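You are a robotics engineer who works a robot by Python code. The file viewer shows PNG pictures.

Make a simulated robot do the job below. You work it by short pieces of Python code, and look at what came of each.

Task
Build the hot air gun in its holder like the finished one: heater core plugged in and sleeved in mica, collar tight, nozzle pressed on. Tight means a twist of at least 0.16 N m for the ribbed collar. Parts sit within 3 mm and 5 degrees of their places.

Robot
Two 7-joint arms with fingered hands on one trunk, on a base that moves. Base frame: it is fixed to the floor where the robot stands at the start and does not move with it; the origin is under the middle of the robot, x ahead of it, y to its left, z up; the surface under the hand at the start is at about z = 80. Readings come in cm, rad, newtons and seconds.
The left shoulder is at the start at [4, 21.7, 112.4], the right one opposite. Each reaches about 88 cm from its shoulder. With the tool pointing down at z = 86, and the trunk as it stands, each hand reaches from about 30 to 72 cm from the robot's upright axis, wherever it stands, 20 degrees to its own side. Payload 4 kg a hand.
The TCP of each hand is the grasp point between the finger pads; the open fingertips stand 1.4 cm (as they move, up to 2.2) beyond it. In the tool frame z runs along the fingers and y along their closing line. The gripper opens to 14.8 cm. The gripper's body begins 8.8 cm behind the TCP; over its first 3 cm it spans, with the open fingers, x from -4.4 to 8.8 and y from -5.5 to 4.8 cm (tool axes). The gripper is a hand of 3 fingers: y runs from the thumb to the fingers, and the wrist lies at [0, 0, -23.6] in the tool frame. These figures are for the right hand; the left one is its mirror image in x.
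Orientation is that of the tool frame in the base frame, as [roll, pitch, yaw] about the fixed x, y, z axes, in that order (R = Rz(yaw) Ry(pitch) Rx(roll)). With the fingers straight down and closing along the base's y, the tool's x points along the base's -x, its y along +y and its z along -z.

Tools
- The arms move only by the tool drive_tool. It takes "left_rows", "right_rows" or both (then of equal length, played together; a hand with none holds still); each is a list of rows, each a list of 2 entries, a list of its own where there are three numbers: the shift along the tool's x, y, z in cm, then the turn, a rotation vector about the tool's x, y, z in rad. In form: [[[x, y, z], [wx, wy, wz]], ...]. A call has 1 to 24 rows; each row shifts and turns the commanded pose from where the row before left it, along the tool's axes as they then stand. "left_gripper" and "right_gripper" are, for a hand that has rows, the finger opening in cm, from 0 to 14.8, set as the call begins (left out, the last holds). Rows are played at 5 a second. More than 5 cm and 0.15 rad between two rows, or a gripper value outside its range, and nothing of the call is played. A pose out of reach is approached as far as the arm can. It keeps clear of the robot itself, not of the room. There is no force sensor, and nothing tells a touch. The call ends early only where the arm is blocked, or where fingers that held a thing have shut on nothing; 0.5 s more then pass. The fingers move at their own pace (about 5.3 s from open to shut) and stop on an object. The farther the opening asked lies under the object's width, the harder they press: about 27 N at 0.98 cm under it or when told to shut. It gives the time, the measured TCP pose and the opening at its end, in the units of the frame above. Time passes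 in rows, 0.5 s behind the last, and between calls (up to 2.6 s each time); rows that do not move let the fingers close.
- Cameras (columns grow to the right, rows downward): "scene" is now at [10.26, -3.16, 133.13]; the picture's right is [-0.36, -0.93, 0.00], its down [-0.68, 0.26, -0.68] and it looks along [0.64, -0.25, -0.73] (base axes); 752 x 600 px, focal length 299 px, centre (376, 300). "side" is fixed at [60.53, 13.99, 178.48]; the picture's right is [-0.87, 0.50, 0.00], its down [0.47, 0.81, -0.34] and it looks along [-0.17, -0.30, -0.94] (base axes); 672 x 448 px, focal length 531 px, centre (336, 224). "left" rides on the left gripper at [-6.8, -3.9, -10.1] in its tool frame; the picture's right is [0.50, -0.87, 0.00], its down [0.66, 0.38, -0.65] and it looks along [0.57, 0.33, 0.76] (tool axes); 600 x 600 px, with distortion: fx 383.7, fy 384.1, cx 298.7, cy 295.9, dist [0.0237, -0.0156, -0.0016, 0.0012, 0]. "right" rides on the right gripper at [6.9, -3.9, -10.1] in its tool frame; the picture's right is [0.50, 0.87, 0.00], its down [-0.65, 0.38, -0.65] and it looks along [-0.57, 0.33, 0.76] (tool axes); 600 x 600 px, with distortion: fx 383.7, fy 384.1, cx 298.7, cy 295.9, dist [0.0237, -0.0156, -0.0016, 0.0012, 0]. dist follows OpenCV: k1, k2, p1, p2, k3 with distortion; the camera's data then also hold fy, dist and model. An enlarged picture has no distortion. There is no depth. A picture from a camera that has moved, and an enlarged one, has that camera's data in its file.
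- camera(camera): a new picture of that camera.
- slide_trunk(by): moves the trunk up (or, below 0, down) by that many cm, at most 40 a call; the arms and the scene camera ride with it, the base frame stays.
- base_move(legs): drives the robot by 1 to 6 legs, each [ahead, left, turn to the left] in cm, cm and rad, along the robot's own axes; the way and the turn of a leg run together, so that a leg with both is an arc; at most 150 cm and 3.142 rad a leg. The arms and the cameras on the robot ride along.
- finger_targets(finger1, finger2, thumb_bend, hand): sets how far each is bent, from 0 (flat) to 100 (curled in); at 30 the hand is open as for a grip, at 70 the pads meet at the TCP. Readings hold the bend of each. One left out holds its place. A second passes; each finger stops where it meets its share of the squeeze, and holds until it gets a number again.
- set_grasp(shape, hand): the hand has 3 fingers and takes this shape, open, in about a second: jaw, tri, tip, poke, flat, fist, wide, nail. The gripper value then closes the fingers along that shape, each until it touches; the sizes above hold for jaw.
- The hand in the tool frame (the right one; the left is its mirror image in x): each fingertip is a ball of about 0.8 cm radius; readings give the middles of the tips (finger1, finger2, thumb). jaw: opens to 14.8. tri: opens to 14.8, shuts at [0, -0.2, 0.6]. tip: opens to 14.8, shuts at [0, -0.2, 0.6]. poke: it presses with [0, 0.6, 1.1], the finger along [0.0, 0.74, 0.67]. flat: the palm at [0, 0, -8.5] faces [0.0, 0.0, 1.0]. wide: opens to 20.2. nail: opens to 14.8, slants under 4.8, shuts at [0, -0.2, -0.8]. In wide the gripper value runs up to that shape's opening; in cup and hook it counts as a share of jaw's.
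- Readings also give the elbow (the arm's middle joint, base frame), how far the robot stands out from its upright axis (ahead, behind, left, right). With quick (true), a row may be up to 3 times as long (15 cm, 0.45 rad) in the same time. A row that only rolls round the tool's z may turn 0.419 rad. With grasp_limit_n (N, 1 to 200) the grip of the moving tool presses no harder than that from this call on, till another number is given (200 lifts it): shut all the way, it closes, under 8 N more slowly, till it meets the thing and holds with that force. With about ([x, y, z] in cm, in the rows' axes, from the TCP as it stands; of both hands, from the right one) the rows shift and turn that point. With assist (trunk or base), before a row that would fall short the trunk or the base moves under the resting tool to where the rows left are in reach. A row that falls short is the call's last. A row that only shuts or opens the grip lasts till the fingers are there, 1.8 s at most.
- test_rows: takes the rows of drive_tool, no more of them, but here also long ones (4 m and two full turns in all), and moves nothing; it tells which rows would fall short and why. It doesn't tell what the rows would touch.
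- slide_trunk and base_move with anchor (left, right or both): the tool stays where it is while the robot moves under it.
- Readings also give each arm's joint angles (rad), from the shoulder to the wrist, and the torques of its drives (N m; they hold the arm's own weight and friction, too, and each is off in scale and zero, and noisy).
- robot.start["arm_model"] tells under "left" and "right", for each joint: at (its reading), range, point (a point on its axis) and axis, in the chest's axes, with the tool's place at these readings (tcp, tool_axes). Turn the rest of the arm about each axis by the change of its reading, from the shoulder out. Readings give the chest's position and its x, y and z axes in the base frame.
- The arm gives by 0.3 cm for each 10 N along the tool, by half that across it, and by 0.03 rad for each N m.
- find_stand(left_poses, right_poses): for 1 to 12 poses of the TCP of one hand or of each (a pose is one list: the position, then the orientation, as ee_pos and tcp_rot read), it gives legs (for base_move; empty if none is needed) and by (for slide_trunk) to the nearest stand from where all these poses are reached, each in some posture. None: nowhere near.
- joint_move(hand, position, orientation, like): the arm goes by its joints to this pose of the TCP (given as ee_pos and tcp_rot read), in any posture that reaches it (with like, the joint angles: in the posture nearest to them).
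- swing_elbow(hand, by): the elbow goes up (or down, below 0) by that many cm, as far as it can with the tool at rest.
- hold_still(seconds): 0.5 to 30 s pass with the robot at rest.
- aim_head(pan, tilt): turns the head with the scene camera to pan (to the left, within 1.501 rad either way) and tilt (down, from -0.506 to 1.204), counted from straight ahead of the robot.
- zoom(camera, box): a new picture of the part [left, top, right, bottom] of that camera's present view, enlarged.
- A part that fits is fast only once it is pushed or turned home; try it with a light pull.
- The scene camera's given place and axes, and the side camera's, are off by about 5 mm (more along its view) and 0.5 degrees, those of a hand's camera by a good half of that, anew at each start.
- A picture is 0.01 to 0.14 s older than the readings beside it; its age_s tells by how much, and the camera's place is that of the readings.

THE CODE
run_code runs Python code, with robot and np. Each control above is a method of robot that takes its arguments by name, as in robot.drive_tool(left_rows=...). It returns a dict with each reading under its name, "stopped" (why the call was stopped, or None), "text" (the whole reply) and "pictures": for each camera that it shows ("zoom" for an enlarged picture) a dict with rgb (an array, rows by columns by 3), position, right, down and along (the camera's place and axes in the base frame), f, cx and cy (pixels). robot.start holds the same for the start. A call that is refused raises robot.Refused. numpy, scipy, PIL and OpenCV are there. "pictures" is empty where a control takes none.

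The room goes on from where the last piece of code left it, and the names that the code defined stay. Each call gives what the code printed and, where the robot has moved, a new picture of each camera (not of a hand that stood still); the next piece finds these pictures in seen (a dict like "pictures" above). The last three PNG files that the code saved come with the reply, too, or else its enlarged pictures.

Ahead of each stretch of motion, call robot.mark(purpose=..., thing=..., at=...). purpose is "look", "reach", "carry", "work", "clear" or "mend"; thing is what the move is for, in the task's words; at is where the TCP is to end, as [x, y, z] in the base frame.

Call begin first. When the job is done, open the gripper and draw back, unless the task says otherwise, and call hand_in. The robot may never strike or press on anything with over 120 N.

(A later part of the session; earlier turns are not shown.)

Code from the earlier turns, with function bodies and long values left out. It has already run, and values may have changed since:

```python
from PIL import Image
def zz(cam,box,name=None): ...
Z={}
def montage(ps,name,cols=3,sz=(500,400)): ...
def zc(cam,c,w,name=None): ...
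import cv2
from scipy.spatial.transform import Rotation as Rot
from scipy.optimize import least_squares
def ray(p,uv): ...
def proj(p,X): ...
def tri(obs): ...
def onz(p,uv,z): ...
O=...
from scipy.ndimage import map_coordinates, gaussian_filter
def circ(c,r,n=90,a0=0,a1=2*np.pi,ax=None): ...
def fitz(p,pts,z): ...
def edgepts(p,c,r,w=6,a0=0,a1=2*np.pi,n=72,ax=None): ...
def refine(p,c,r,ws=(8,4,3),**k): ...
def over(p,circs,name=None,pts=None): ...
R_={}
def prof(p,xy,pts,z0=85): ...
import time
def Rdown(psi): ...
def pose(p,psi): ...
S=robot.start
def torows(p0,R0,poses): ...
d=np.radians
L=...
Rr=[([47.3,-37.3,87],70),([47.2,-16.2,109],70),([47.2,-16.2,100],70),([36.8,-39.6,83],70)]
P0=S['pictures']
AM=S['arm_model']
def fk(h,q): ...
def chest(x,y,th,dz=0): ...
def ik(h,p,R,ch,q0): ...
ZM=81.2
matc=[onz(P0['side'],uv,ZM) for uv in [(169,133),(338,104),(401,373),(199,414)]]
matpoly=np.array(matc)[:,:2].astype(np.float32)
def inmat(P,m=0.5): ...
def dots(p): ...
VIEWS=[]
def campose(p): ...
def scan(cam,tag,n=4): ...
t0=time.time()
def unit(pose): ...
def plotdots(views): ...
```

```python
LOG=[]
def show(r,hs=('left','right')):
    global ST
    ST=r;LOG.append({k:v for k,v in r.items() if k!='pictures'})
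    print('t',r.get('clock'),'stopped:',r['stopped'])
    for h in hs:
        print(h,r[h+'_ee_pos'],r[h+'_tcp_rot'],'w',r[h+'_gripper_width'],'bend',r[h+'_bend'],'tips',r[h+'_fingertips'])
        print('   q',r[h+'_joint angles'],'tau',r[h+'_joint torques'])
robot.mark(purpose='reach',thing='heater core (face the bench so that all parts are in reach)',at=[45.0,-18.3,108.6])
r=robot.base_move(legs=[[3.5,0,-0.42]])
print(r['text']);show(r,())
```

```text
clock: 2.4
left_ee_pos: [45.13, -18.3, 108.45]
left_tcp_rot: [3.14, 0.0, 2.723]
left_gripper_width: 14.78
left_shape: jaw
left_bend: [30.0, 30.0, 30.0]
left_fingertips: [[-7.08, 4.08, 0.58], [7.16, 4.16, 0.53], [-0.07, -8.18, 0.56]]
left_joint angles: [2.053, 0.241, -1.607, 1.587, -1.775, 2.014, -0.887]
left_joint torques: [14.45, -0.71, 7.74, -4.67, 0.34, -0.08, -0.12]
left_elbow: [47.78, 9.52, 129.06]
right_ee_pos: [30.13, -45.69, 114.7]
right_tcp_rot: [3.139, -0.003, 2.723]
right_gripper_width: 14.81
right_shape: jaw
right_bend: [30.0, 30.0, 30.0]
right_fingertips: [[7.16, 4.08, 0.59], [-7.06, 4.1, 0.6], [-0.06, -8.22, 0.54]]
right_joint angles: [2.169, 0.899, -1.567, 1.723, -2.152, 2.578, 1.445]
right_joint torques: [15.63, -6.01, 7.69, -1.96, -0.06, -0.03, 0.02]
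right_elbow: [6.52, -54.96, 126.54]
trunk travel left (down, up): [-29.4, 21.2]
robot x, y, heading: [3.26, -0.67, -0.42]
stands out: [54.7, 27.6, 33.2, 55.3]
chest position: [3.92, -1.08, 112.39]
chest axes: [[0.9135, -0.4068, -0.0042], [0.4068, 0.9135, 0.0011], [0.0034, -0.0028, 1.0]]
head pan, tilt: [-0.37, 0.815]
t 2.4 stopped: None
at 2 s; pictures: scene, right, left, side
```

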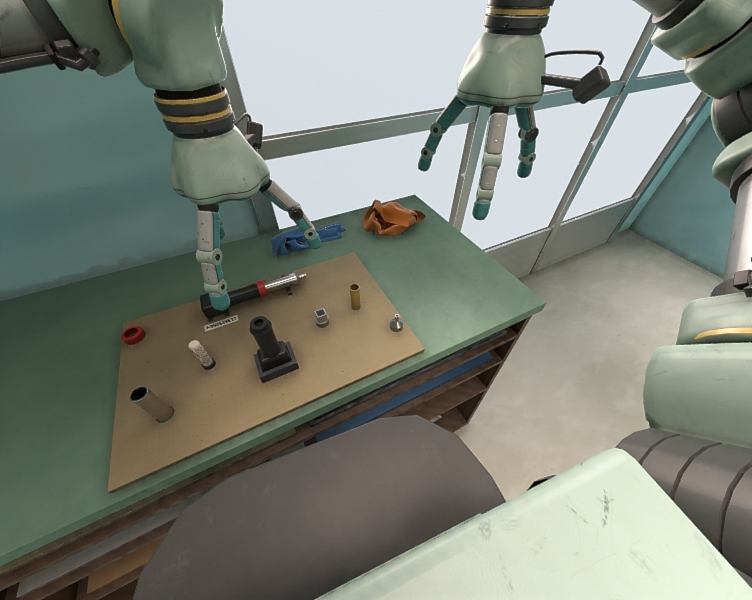

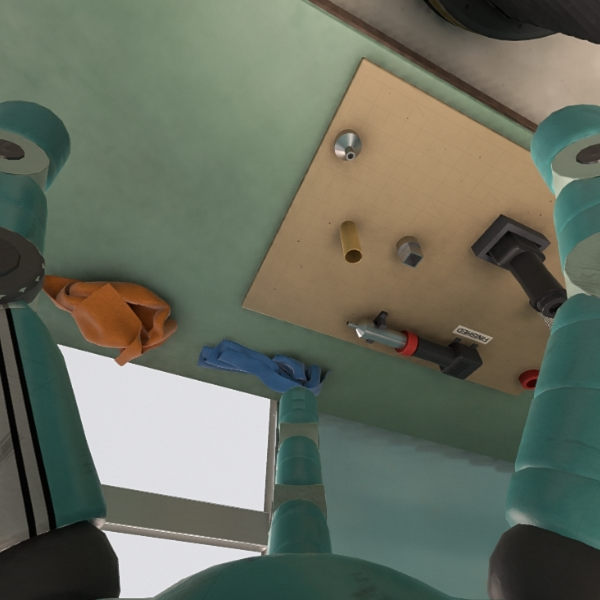

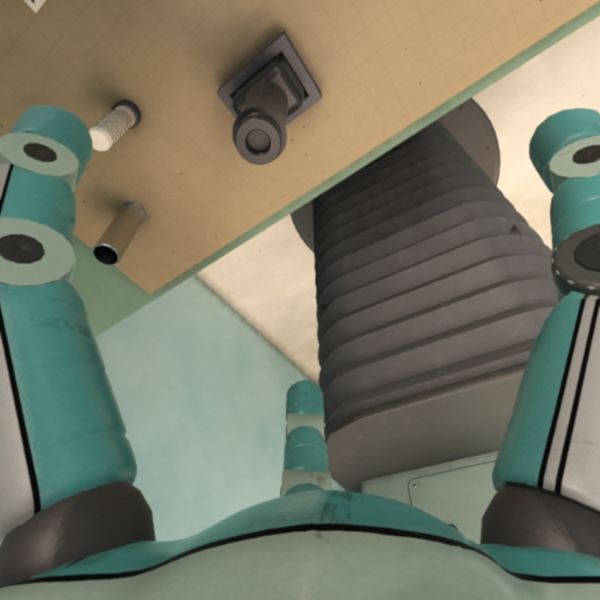

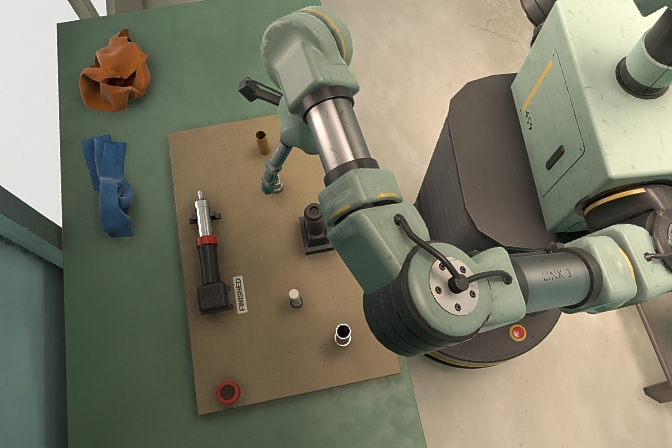

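```python
for cam,n in(('scene',7),('left',4),('right',5)):
    v=scan(cam,'stand',n);print(cam,len(v['obs']))
def Rcam(p):
    M=np.c_[p['right'],p['down'],p['along']];U,_,Vt=np.linalg.svd(M);return U@Vt
for v in VIEWS:
    if v['cam'] in('left','right'):
        st=S if v['tag']=='start' else ST;h=v['cam']
        Rt=Rot.from_euler('xyz',st[h+'_tcp_rot'])
        print(h,v['tag'],v['pose']['position'],Rt.inv().apply(v['pose']['position']-np.array(st[h+'_ee_pos'])),(Rt.inv()*Rot.from_matrix(Rcam(v['pose']))).as_rotvec().round(4).tolist())
    else: print(v['cam'],v['pose']['position'])
CAMS=['scene','side','left','right']
MNT={c:np.zeros(6) for c in CAMS}
def applyerr(pose,e):
    R=Rcam(pose);o=np.array(pose['position'],float)+R@e[:3];R2=R@Rot.from_rotvec(e[3:]).as_matrix()
    return dict(pose,position=o,right=R2[:,0],down=R2[:,1],along=R2[:,2])
LM=[]
def initLM():
    for v in sorted(VIEWS,key=lambda v:['right','scene','side','left'].index(v['cam'])):
        v['id']=[]
        for o in v['obs']:
            P=onz(unit(applyerr(v['pose'],MNT[v['cam']])),o,ZM)[:2]
            dd=[np.linalg.norm(P-l) for l in LM]
            thr=0.3 if v['cam']=='right' and v['tag']=='start' else 0.9
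            if dd and min(dd)<thr: v['id'].append(int(np.argmin(dd)))
            else: LM.append(P);v['id'].append(len(LM)-1)
initLM();print(len(LM))
def BA(sp=0.04,sr=0.0015,verbose=True):
    global ZM
    nL=len(LM);nV=len(VIEWS)
    x0=np.r_[np.concatenate([MNT[c] for c in CAMS]),np.concatenate([v.get('e',np.zeros(6)) for v in VIEWS]),np.ravel(LM),ZM]
    def f(x,ret=False):
        M=x[:24].reshape(4,6);E=x[24:24+6*nV].reshape(nV,6);Lm=np.c_[x[24+6*nV:-1].reshape(nL,2),np.full(nL,x[-1])]
        res=[(M/np.array([[.3,.3,.5,.006,.006,.006]]*2+[[.18,.18,.25,.0035,.0035,.0035]]*2)).ravel(),(E/np.array([sp]*3+[sr]*3)).ravel()];per=[]
        for v,e in zip(VIEWS,E):
            if not v['obs']: per.append(np.zeros(1));continue
            p=unit(applyerr(v['pose'],M[CAMS.index(v['cam'])]+e));X=Lm[v['id']]
            rr=(proj(p,X)-np.array(v['obs']))*((X-p['position'])@p['along'])[:,None]
            per.append(np.linalg.norm(rr,axis=1));rr=rr/0.015
            n=np.linalg.norm(rr,axis=1)[:,None]+1e-9
            res.append((rr/n*np.sqrt(4*np.log1p(n*n/4))).ravel())
        return per if ret else np.concatenate(res)
    s=least_squares(f,x0,x_scale='jac',max_nfev=100);x=s.x
    sd=np.sqrt(np.diag(np.linalg.pinv(s.jac.T@s.jac)))
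    for i,c in enumerate(CAMS): MNT[c]=x[6*i:6*i+6]
    for i,v in enumerate(VIEWS): v['e']=x[24+6*i:30+6*i]
    LM[:]=list(x[24+6*nV:-1].reshape(nL,2));ZM=x[-1]
    if verbose:
        for i,c in enumerate(CAMS): print(c,MNT[c],'sd',sd[6*i:6*i+6])
        for v,pp in zip(VIEWS,f(x,True)): print(v['cam'],v['tag'],v['e'],'med',np.median(pp).round(3),'max',pp.max().round(3),len(pp))
        print('ZM',ZM,sd[-1],'LM sd',sd[24+6*nV:24+6*nV+2])
BA()
```

```text
scene 34
left 20
right 30
scene [ 10.26  -3.16 133.13]
side [ 60.53  13.99 178.48]
left start [ 52.    -3.09 118.67] [ -6.726  -3.933 -10.11 ] [-0.6449, 0.3748, -1.003]
right start [ 35.84 -34.11 124.71] [  6.826  -3.783 -10.059] [-0.6442, -0.3734, 1.0]
scene [ 11.57  -7.82 133.13]
left stand [ 49.98 -24.73 118.8 ] [ -7.045  -3.887 -10.356] [-0.6463, 0.3731, -0.9994]
right stand [ 22.46 -46.61 124.66] [ 6.664 -3.932 -9.95 ] [-0.6449, -0.3727, 1.0007]
38
scene [-0.038  0.095  0.258  0.001  0.002  0.002] sd [0.083 0.112 0.121 0.001 0.002 0.002]
side [-0.024 -0.195  0.746 -0.002  0.001 -0.003] sd [0.153 0.144 0.236 0.002 0.002 0.002]
left [-0.033  0.087 -0.438 -0.001 -0.002 -0.005] sd [0.116 0.131 0.13  0.002 0.002 0.002]
right [-0.176 -0.169  0.01  -0.003  0.003 -0.002] sd [0.116 0.111 0.126 0.001 0.002 0.002]
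scene start [ 0.013  0.013 -0.019 -0.     0.     0.   ] med 0.006 max 0.013 33
side start [-0.    -0.003  0.005 -0.     0.    -0.   ] med 0.002 max 0.011 42
left start [-0.039  0.013 -0.047  0.001 -0.001 -0.   ] med 0.005 max 0.007 7
right start [-0.029 -0.02   0.043 -0.001 -0.001  0.   ] med 0.002 max 0.007 41
scene stand [-0.014 -0.011  0.02   0.    -0.     0.   ] med 0.003 max 0.018 34
left stand [ 0.038 -0.009  0.036 -0.001  0.001 -0.001] med 0.003 max 0.012 20
right stand [ 0.021  0.012 -0.043  0.     0.001 -0.001] med 0.002 max 0.005 30
ZM 81.3024684789214 0.1839378668817204 LM sd [0.148 0.135]
at 2 s; pictures: 115_zoom.png, 116_zoom.png, 117_zoom.png
```

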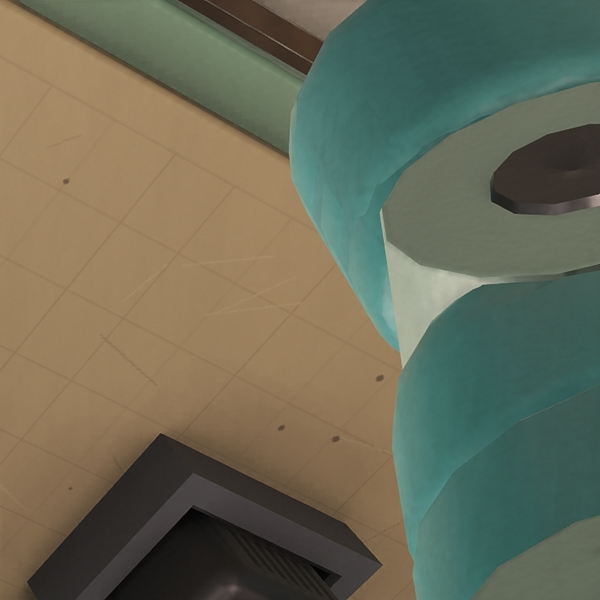

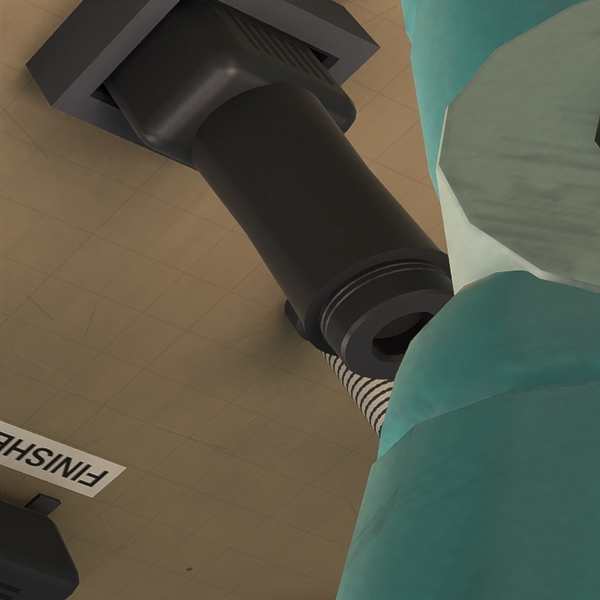

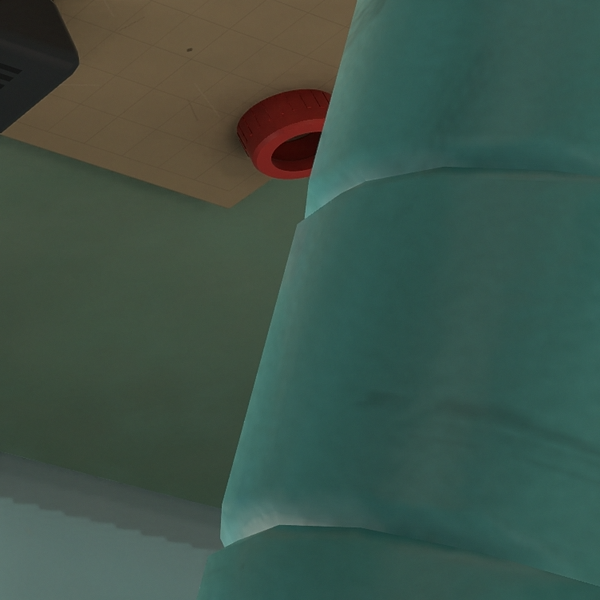

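```python
Z['lh1']=zz('left',[0,120,160,280]);Z['lh2']=zz('left',[440,120,600,280])
Z['rh1']=zz('right',[0,120,160,280]);Z['rh2']=zz('right',[440,120,600,280])
Z['lh3']=zz('left',[230,365,380,515]);Z['rh3']=zz('right',[225,375,375,525])
montage([Z[k] for k in('lh1','lh3','lh2','rh1','rh3','rh2')],'a',3,(600,600))
Z['sl1']=zc('scene',(214,270),70);Z['sl2']=zc('scene',(302,222),70);Z['sr1']=zc('scene',(432,140),70);Z['sr2']=zc('scene',(515,160),90)
montage([Z[k] for k in('sl1','sl2','sr1','sr2')],'b',2,(752,600))
```

```text
at 2 s; pictures: a.png, b.png
```

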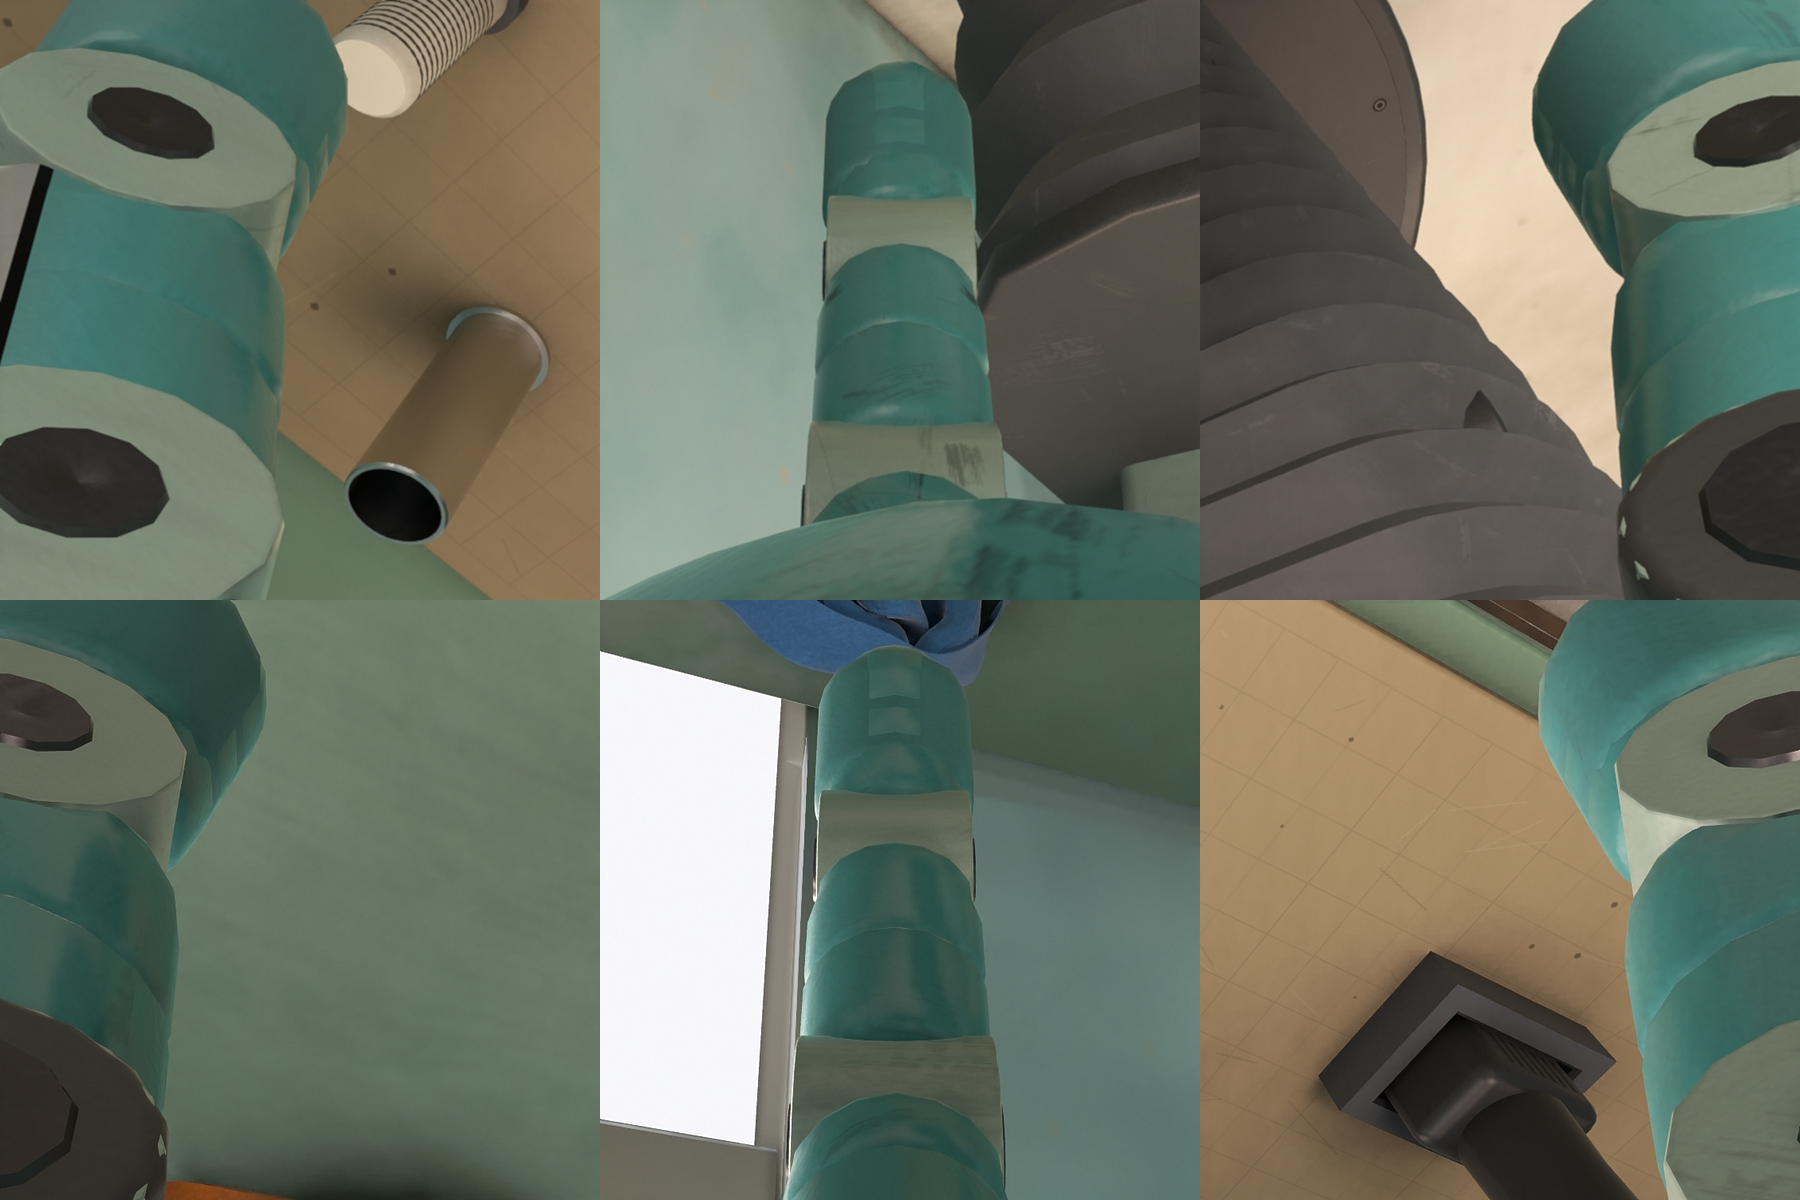

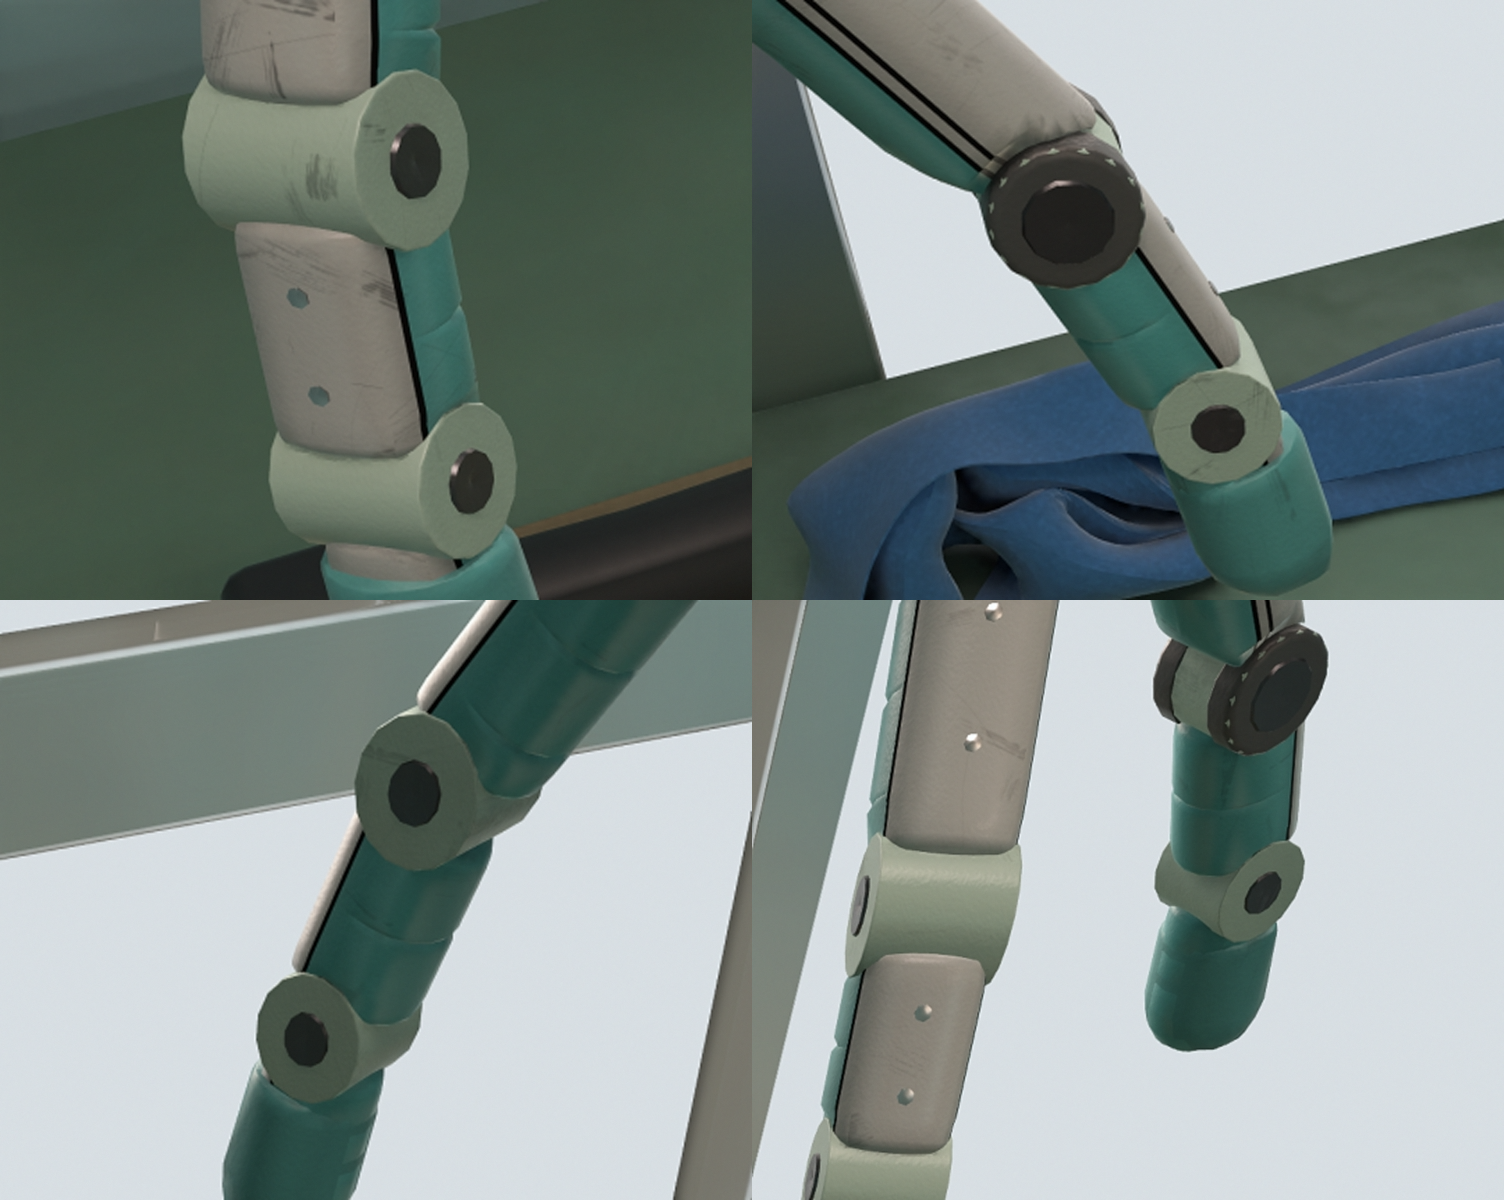

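```python
NOM={'left':(np.array([-6.84,-3.94,-10.1]),Rot.from_rotvec([-0.645,0.3735,-1.0007])),'right':(np.array([6.85,-3.94,-10.1]),Rot.from_rotvec([-0.645,-0.3735,1.0007]))}
STATES={'start':S,'stand':ST}
def nrm(p,uv): return ((uv[0]-p['cx'])/p['f'],(uv[1]-p['cy'])/p['f'])
# (camera, hand, finger azimuth in tool frame, side(+ = ccw), joint, obs)
HUB=[('left','left',150,+1,0,nrm(Z['lh1'],(152,120))),('left','left',150,+1,1,nrm(Z['lh1'],(82,481))),
('left','left',270,-1,0,nrm(Z['lh2'],(558,128))),('left','left',30,+1,0,nrm(Z['lh3'],(223,269))),
('scene','left',30,-1,0,nrm(Z['sl1'],(473,483))),('scene','left',30,-1,1,nrm(Z['sl1'],(417,162))),('scene','left',270,+1,0,nrm(Z['sl2'],(466,429))),
('right','right',270,+1,0,nrm(Z['rh1'],(27,109))),('right','right',30,-1,0,nrm(Z['rh2'],(573,126))),
('right','right',150,+1,0,nrm(Z['rh3'],(213,269))),('right','right',150,-1,0,nrm(Z['rh3'],(376,270))),
('right','right',150,+1,1,nrm(Z['rh3'],(187,540))),('right','right',150,-1,1,nrm(Z['rh3'],(405,542))),
('scene','right',150,-1,0,nrm(Z['sr1'],(306,440))),('scene','right',150,-1,1,nrm(Z['sr1'],(414,193))),
('scene','right',270,+1,0,nrm(Z['sr2'],(511,293))),('scene','right',30,+1,1,nrm(Z['sr2'],(106,307)))]
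HP=np.array([[8.0,0.95,-1.2],[7.0,1.05,-4.5]])
def tool_of(v,e):
    st=STATES[v['tag']];h=v['cam']
    return np.array(st[h+'_ee_pos'])+e[:3],Rot.from_rotvec(e[3:])*Rot.from_euler('xyz',st[h+'_tcp_rot'])
def handcam(h,p,R,m=None):
    M=(R*NOM[h][1]).as_matrix()
    pose=dict(position=p+R.apply(NOM[h][0]),right=M[:,0],down=M[:,1],along=M[:,2])
    return pose if m is None else applyerr(pose,m)
def vpose(v,e,m):
    if v['cam'] in NOM: return handcam(v['cam'],*tool_of(v,e),m)
    return applyerr(v['pose'],m+e)
def rob(rr):
    n=np.linalg.norm(rr,axis=1)[:,None]+1e-9
    return (rr/n*np.sqrt(4*np.log1p(n*n/4))).ravel()
def vres(v,e,m,Lm,sig=0.01):
    res=[];p=unit(vpose(v,e,m))
    if v['cam'] in NOM:
        res.append(e/np.array([.08]*3+[.002]*3))
        n=handcam(v['cam'],*tool_of(v,e))
        res.append((n['position']-v['pose']['position'])/0.07);res.append(Rot.from_matrix(Rcam(n)@Rcam(v['pose']).T).as_rotvec()/0.002)
    else: res.append(e/np.array([.06]*3+[.0015]*3))
    per=np.zeros(1)
    if v['obs']:
        X=Lm[v['id']];rr=(proj(p,X)-np.array(v['obs']))*((X-p['position'])@p['along'])[:,None]
        per=np.linalg.norm(rr,axis=1);res.append(rob(rr/sig))
    return np.concatenate(res),per
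def BA(verbose=True,sig=0.01):
    global ZM,HP
    nL=len(LM);nV=len(VIEWS)
    x0=np.r_[np.concatenate([MNT[c] for c in CAMS]),np.concatenate([v.get('e',np.zeros(6)) for v in VIEWS]),np.ravel(LM),ZM,HP.ravel()]
    idx={(v['cam'],v['tag']):i for i,v in enumerate(VIEWS)}
    def f(x,ret=False):
        M=x[:24].reshape(4,6);E=x[24:24+6*nV].reshape(nV,6);Lm=np.c_[x[24+6*nV:-7].reshape(nL,2),np.full(nL,x[-7])];hp=x[-6:].reshape(2,3)
        res=[(M/np.array([[.4,.4,.6,.006,.006,.006]]*2+[[.25,.25,.35,.0035,.0035,.0035]]*2)).ravel()];per=[]
        for v,e in zip(VIEWS,E):
            a,b=vres(v,e,M[CAMS.index(v['cam'])],Lm,sig);res.append(a);per.append(b)
        hr=[]
        PC={c:unit(vpose(VIEWS[idx[c,'stand']],E[idx[c,'stand']],M[CAMS.index(c)])) for c in('scene','left','right')}
        TT={h:tool_of(VIEWS[idx[h,'stand']],E[idx[h,'stand']]) for h in NOM}
        for c,h,az,s_,j,o in HUB:
            a=d(az);P=np.array([hp[j,0]*np.cos(a)-s_*hp[j,1]*np.sin(a),hp[j,0]*np.sin(a)+s_*hp[j,1]*np.cos(a),hp[j,2]])
            X=TT[h][0]+TT[h][1].apply(P);p=PC[c]
            hr.append((proj(p,X)[0]-o)*((X-p['position'])@p['along']))
        hr=np.array(hr);res.append(hr.ravel()/0.025)
        return (per,hr) if ret else np.concatenate(res)
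    s=least_squares(f,x0,x_scale='jac',max_nfev=60);x=s.x
    sd=np.sqrt(np.diag(np.linalg.pinv(s.jac.T@s.jac)))
    for i,c in enumerate(CAMS): MNT[c]=x[6*i:6*i+6]
    for i,v in enumerate(VIEWS): v['e']=x[24+6*i:30+6*i]
    LM[:]=list(x[24+6*nV:-7].reshape(nL,2));ZM=x[-7];HP=x[-6:].reshape(2,3)
    if verbose:
        for i,c in enumerate(CAMS): print(c,MNT[c],'sd',sd[6*i:6*i+6])
        per,hr=f(x,True)
        for v,pp in zip(VIEWS,per): print(v['cam'],v['tag'],v['e'],'med',np.median(pp).round(3),'max',pp.max().round(3),len(pp))
        print('ZM',ZM,sd[-7],'LM sd',sd[24+6*nV:24+6*nV+2]);print(HP,np.linalg.norm(hr,axis=1))
for v in VIEWS: v['e']=np.zeros(6)
BA(False,0.1);BA()
```

```text
scene [-0.208  0.157  0.205  0.001  0.001  0.001] sd [0.063 0.136 0.148 0.001 0.001 0.001]
side [ 0.038  0.062  0.51  -0.002  0.001 -0.004] sd [0.1   0.111 0.21  0.002 0.002 0.002]
left [-0.294  0.139 -0.427 -0.003 -0.002 -0.007] sd [0.024 0.12  0.138 0.001 0.001 0.001]
right [-0.077 -0.029  0.198 -0.002  0.004 -0.003] sd [0.019 0.12  0.138 0.001 0.001 0.001]
scene start [-0.004 -0.002 -0.001 -0.     0.    -0.   ] med 0.004 max 0.014 33
side start [ 0.001  0.001  0.005 -0.     0.    -0.   ] med 0.002 max 0.007 42
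left start [-0.014 -0.004  0.021 -0.    -0.001  0.001] med 0.002 max 0.003 7
right start [ 0.052  0.096 -0.058 -0.001 -0.001  0.   ] med 0.001 max 0.005 41
scene stand [-0.     0.006  0.003  0.    -0.     0.   ] med 0.003 max 0.025 34
left stand [ 0.073 -0.036  0.147  0.    -0.    -0.   ] med 0.001 max 0.006 20
right stand [ 0.06  -0.03  -0.066  0.     0.     0.001] med 0.002 max 0.004 30
ZM 81.17801178622963 0.1953653543061756 LM sd [0.046 0.045]
[[ 7.842  0.861 -1.544]
 [ 6.66   0.933 -4.718]] [0.009 0.021 0.031 0.032 0.023 0.025 0.036 0.007 0.045 0.007 0.032 0.03  0.042 0.038 0.044 0.018 0.024]
at 2 s; pictures: none, as the robot has not moved
```

```python
def getview(cam,tag): return [v for v in VIEWS+EXTRA if v['cam']==cam and v['tag']==tag][-1]
EXTRA=[]
def fix(p,cam,tag):
    v=getview(cam,tag);q=dict(p);q.update({k:vpose(v,v['e'],MNT[cam])[k] for k in('position','right','down','along')});return q
def zat(cam,tag,X,half,name=None):
    "enlarged picture about the world point X, half-width in cm, with corrected pose"
    full=FULL[cam]=robot.camera(camera=cam)['pictures'][cam]
    fp=fix(full,cam,tag);u=proj(fp,np.array(X,float))[0];H,W=full['rgb'].shape[:2]
    w=min(2*half*fp['f']/((np.array(X)-fp['position'])@fp['along'])*W/H,W);h=w*H/W
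    x0=min(max(u[0]-w/2,0),W-w);y0=min(max(u[1]-h/2,0),H-h)
    return fix(zz(cam,[float(x0),float(y0),float(x0+w),float(y0+h)],name),cam,tag)
FULL={}
def fit3(items,c,r,free_ax=False,ax=None,ws=(10,5,3),fixr=False):
    "items: (picture, a0, a1); fit one circle to all"
    c=np.array(c,float);ax=np.array([0,0,1.]) if ax is None else np.array(ax,float)
    for w in ws:
        E=[]
        for it in items:
            p=it[0];a=it[1:] if len(it)>1 else (0,2*np.pi)
            pts=edgepts(p,c,r,w,*a,ax=ax)
            D=((pts[:,0]-p['cx'])/p['f'])[:,None]*p['right']+((pts[:,1]-p['cy'])/p['f'])[:,None]*p['down']+p['along']
            E.append((p['position'],D))
        def f(x,sep=False):
            n=np.r_[x[4:6],1] if free_ax else ax;out=[]
            for o,D in E:
                P=o+D*(((x[:3]-o)@n)/(D@n))[:,None];out.append(np.linalg.norm(P-x[:3],axis=1)-(r if fixr else x[3]))
            return out if sep else np.concatenate(out)
        s=least_squares(f,np.r_[c,r,ax[:2]/ax[2]],loss='cauchy',f_scale=0.008)
        c=s.x[:3];res=[round(float(np.median(np.abs(a))),3) for a in f(s.x,True)]
        if not fixr: r=s.x[3]
        if free_ax: ax=np.r_[s.x[4:6],1];ax/=np.linalg.norm(ax)
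    return c,float(r),ax,res
PART={};ims=[]
init={'core':([56.7,-6.7,88.5],0.78),'tube':([52.6,3.1,89.2],1.12),'collar':([74.5,1.4,82.8],1.3),'mica':([47.3,-37.3,87.8],1.08),'top':([47.15,-16.15,94.5],0.82),'noz':([36.8,-39.6,85.1],0.46)}
for k,(c,r) in init.items():
    its=[];ob=[]
    for a,uv in O[k]:
        p=fix(Z[a],{'s':'scene','r':'right','d':'side'}[a[0]],'start');ob.append((p,proj(Z[a],R_[k,a][0])[0]))
        if a[0]!='d': its.append((p,))
    c,e=tri(ob)
    if k in('core','tube','top'): its.append((zat('left','stand',c,2.5),))
    if k in('mica','noz'): its.append((zat('right','stand',c,2.5),))
    c2,r2,_,res=fit3(its,c,r,ws=(4,3,3));PART[k]=c2
    print(k,c,e,'->',c2,round(r2,3),res,'height',round(c2[2]-ZM,2))
    ims.append(over(its[-1][0],[(c2,r2)]))
montage(ims,'a',3,(600,600))
```

```text
core [56.726 -6.583 88.393] [0.01, 0.01, 0.01] -> [56.749 -6.574 88.373] 0.78 [0.005, 0.005, 0.009] height 7.2
tube [52.648  3.238 89.181] [0.0, 0.01, 0.01] -> [52.646  3.238 89.18 ] 1.122 [0.0, 0.0, 0.0] height 8.0
collar [74.435  1.557 82.771] [0.01, 0.01, 0.0] -> [74.435  1.556 82.77 ] 1.302 [0.005, 0.0] height 1.59
mica [ 47.543 -37.248  87.581] [0.01, 0.01, 0.01] -> [ 47.545 -37.245  87.572] 1.085 [0.004, 0.003, 0.002] height 6.39
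top [ 47.257 -16.045  94.369] [0.0, 0.01, 0.01] -> [ 47.247 -16.046  94.383] 0.825 [0.004, 0.008, 0.004] height 13.2
noz [ 36.966 -39.47   84.969] [0.0, 0.0] -> [ 36.966 -39.469  84.971] 0.463 [0.004, 0.0] height 3.79
at 2 s; pictures: a.png
```

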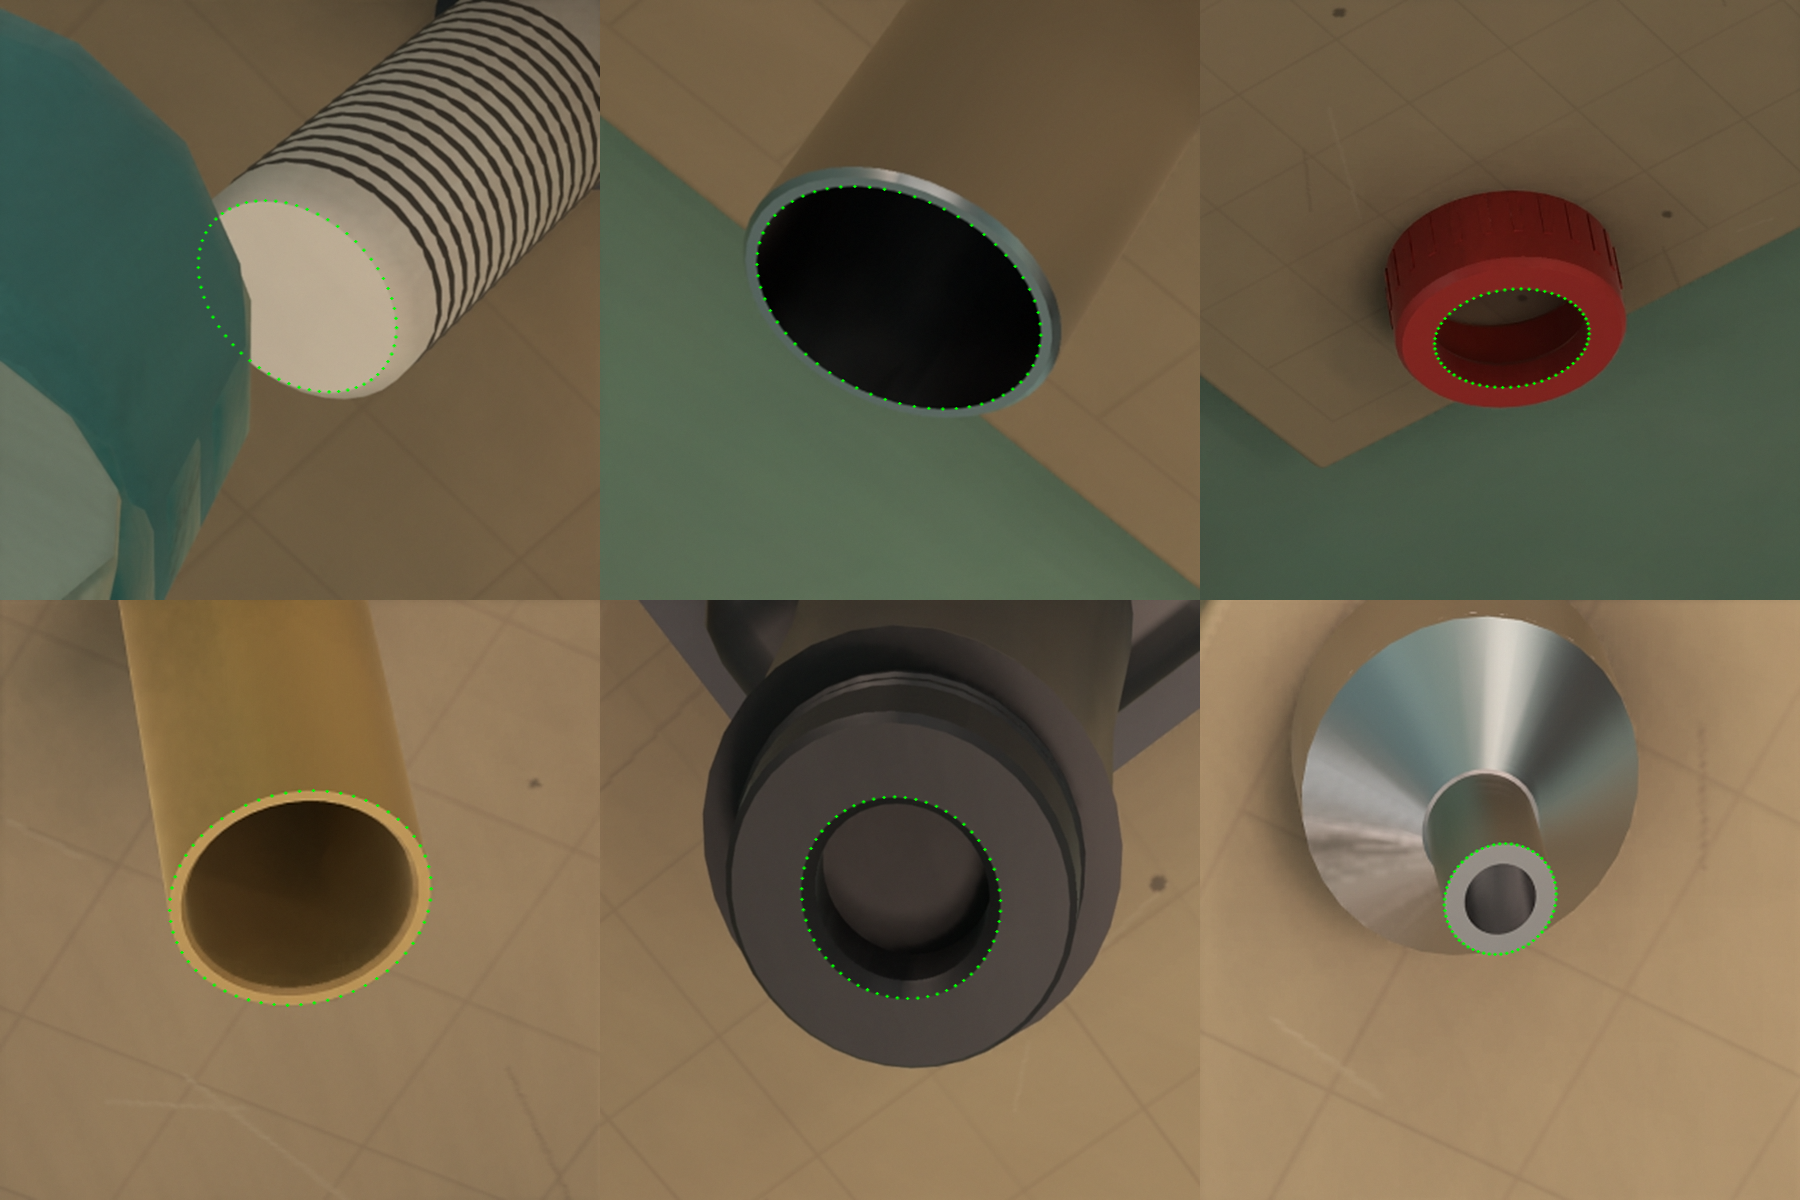

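```python
from scipy.interpolate import BSpline
from scipy.spatial.transform import Slerp
CUR={h:tool_of(getview(h,'stand'),getview(h,'stand')['e']) for h in NOM}
def path(p0,R0,ctrl,R1,n,rot=(0,0.8)):
    C=np.array([p0]+list(ctrl),float);k=min(2,len(C)-1)
    kn=np.r_[[0]*k,np.linspace(0,1,len(C)-k+1),[1]*k];P=BSpline(kn,C,k)(np.linspace(0,1,800))
    s=np.r_[0,np.cumsum(np.linalg.norm(np.diff(P,axis=0),axis=1))]+np.linspace(0,1e-9,800);s/=s[-1]
    t=np.arange(1,n+1)/n;u=t*t*(3-2*t)
    w=np.clip((t-rot[0])/(rot[1]-rot[0]),0,1);w=w*w*(3-2*w);rv=(R0.inv()*R1).as_rotvec()
    return [(np.array([np.interp(a,s,P[:,i]) for i in range(3)]),R0*Rot.from_rotvec(rv*b)) for a,b in zip(u,w)]
def play(h,poses,grip=None,test=True,**kw):
    rows=torows(*CUR[h],poses)
    if test:
        t=robot.test_rows(**{h+'_rows':rows})['text']
        if not t.startswith('every row'): raise RuntimeError(t)
    a={h+'_rows':rows}
    if grip is not None: a[h+'_gripper']=grip
    r=robot.drive_tool(**a,**kw);CUR[h]=poses[-1];show(r,(h,))
    print('   aim',poses[-1][0],poses[-1][1].as_euler('xyz'));return r
def go(h,ctrl,R1=None,n=10,grip=None,rot=(0,0.8),**kw):
    return play(h,path(*CUR[h],ctrl,CUR[h][1] if R1 is None else R1,n,rot),grip,**kw)
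def locate(cam,tag,n=None):
    STATES[tag]=ST
    v=scan(cam,tag,n or {'scene':7,'side':6}.get(cam,3));VIEWS.pop();EXTRA.append(v)
    Lm=np.c_[np.array(LM),np.full(len(LM),ZM)];allobs=v['all']=v['obs'];e=np.zeros(6)
    for thr,sig in((0.5,0.1),(0.12,0.01)):
        p=unit(vpose(v,e,MNT[cam]));v['obs']=[];v['id']=[]
        for o in allobs:
            dd=np.linalg.norm(Lm-onz(p,o,ZM),axis=1)
            if dd.min()<thr: v['obs'].append(o);v['id'].append(int(dd.argmin()))
        s=least_squares(lambda e:vres(v,e,MNT[cam],Lm,sig)[0],e,x_scale=[1,1,1,.02,.02,.02]);e=s.x
    v['e']=e;per=vres(v,e,MNT[cam],Lm)[1];sd=np.sqrt(np.diag(np.linalg.inv(s.jac.T@s.jac)))
    print('locate',cam,'dots',len(set(v['id'])),'of',len(allobs),'res',np.median(per).round(3),per.max().round(3),'e',e,'sd',sd[:3])
    if cam in NOM:
        p,R=tool_of(v,e);print('   true tool',p,R.as_euler('xyz'),'minus aim',p-CUR[cam][0],(R*CUR[cam][1].inv()).as_rotvec());return p,R
RL=Rdown(d(-43))
c=PART['core'];g=[c[0],c[1],84.4]
robot.mark(purpose='reach',thing='heater core',at=[float(x) for x in g])
r=go('left',[[c[0],c[1],104],[c[0],c[1],92],g],RL,n=19,grip=4.2)
T=locate('left','core0')
```

```text
t 7.3 stopped: None
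left [56.68, -6.46, 84.7] [-3.139, -0.001, 2.392] w 4.22 bend [59.0, 59.0, 59.0] tips [[-2.46, 1.46, 0.62], [2.53, 1.45, 0.68], [-0.05, -2.85, 0.58]]
   q [1.662, 0.592, -1.836, 1.724, -2.007, 1.607, -1.26] tau [15.69, -1.96, 8.78, -1.96, 0.39, -0.02, -0.07]
   aim [56.749 -6.574 84.4  ] [3.142 0.    2.391]
locate left dots 7 of 9 res 0.003 0.005 e [-0.031 -0.029 -0.025  0.001 -0.001  0.001] sd [0.01  0.011 0.013]
   true tool [56.649 -6.489 84.675] [-3.14  -0.001  2.393] minus aim [-0.1    0.085  0.275] [-0.     0.002  0.002]
at 7 s; pictures: scene, left, side, 147_zoom.png, 148_zoom.png, 149_zoom.png
```

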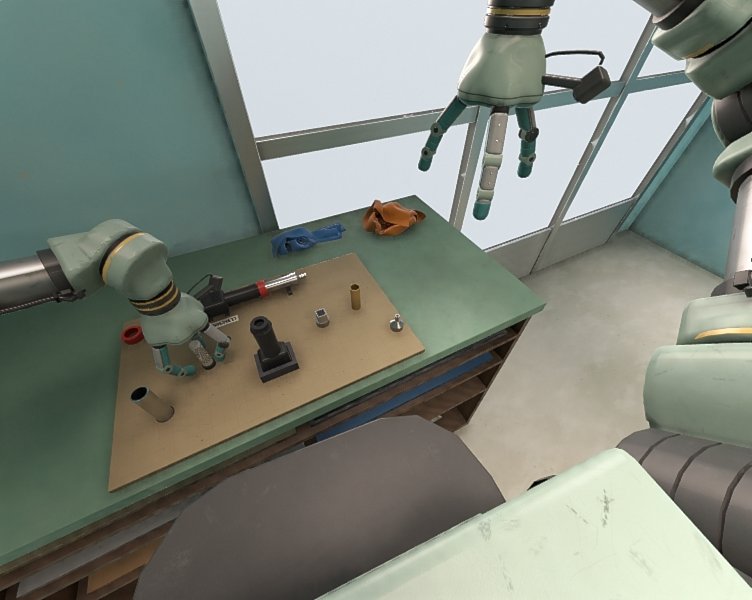

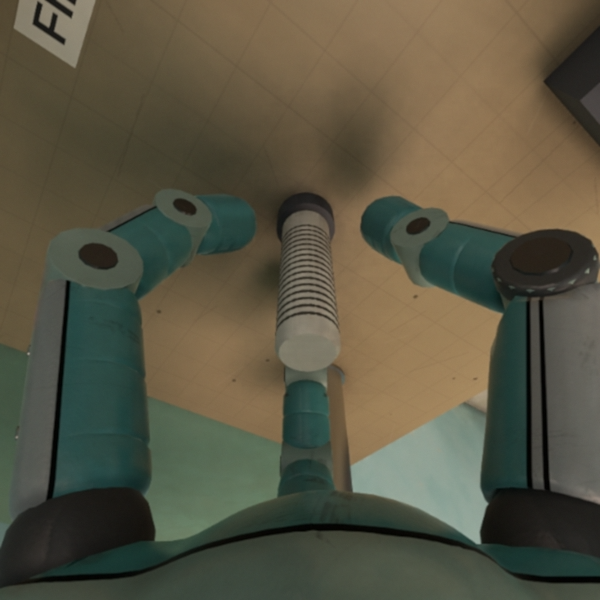

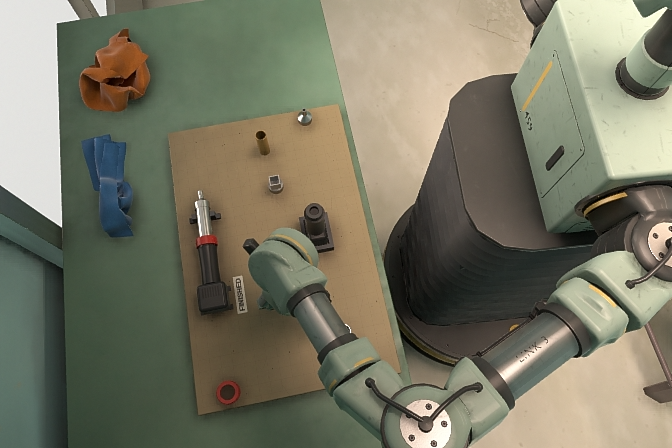

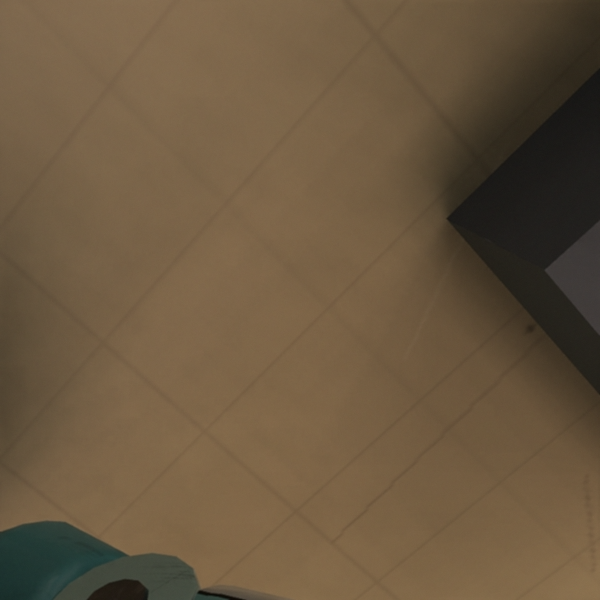

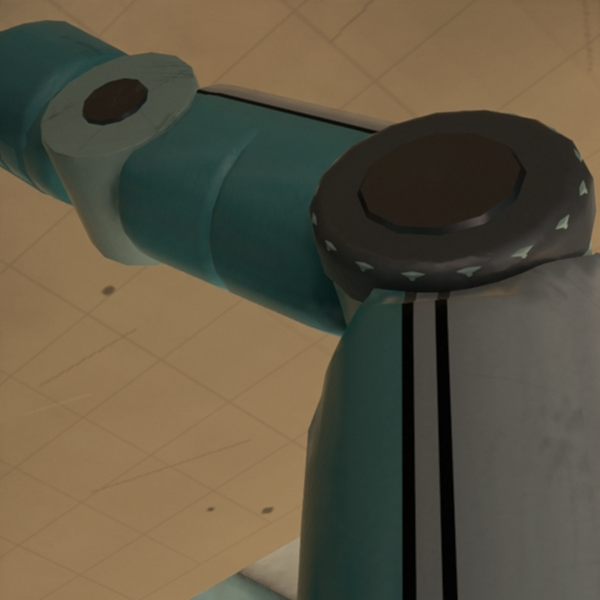

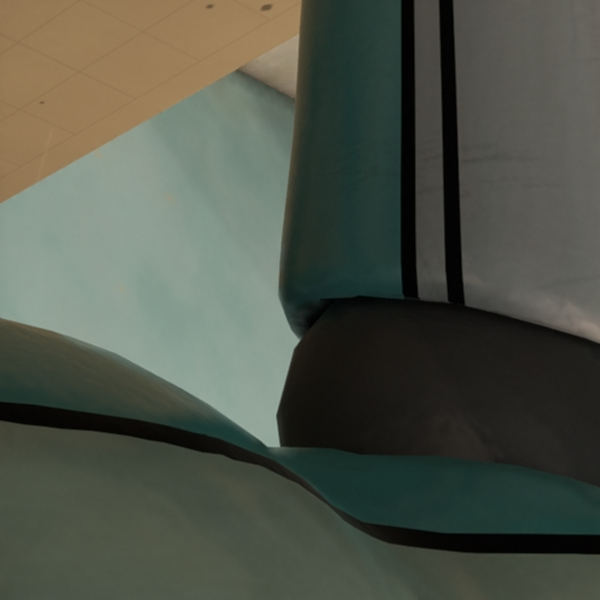

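```python
def blank(): Image.new('RGB',(8,8)).save('a.png')
CUR['left']=T
g=np.array([c[0],c[1],T[0][2]])
robot.mark(purpose='reach',thing='heater core',at=[float(x) for x in g])
r=play('left',[(g,RL)]*6,grip=0,grasp_limit_n=22)
T=locate('left','core1')
p=zat('left','core1',[c[0],c[1],85],4.5)
over(p,[(PART['core'],0.78)],'a');
```

```text
t 9.0 stopped: None
left [56.68, -6.53, 84.58] [-3.139, -0.003, 2.392] w 1.42 bend [67.0, 67.0, 66.0] tips [[-1.19, 0.73, 0.59], [1.22, 0.68, 0.44], [-0.02, -1.31, 0.5]]
   q [1.662, 0.588, -1.836, 1.719, -2.005, 1.607, -1.262] tau [15.32, -2.48, 8.76, -1.91, 0.36, -0.04, -0.08]
   aim [56.749 -6.574 84.675] [3.142 0.    2.391]
locate left dots 4 of 7 res 0.003 0.005 e [ 0.051 -0.076  0.027  0.001 -0.002  0.001] sd [0.013 0.013 0.016]
   true tool [56.731 -6.606 84.607] [-3.141 -0.002  2.393] minus aim [-0.018 -0.032 -0.067] [0.001 0.002 0.002]
at 9 s; pictures: scene, left, side, a.png
```

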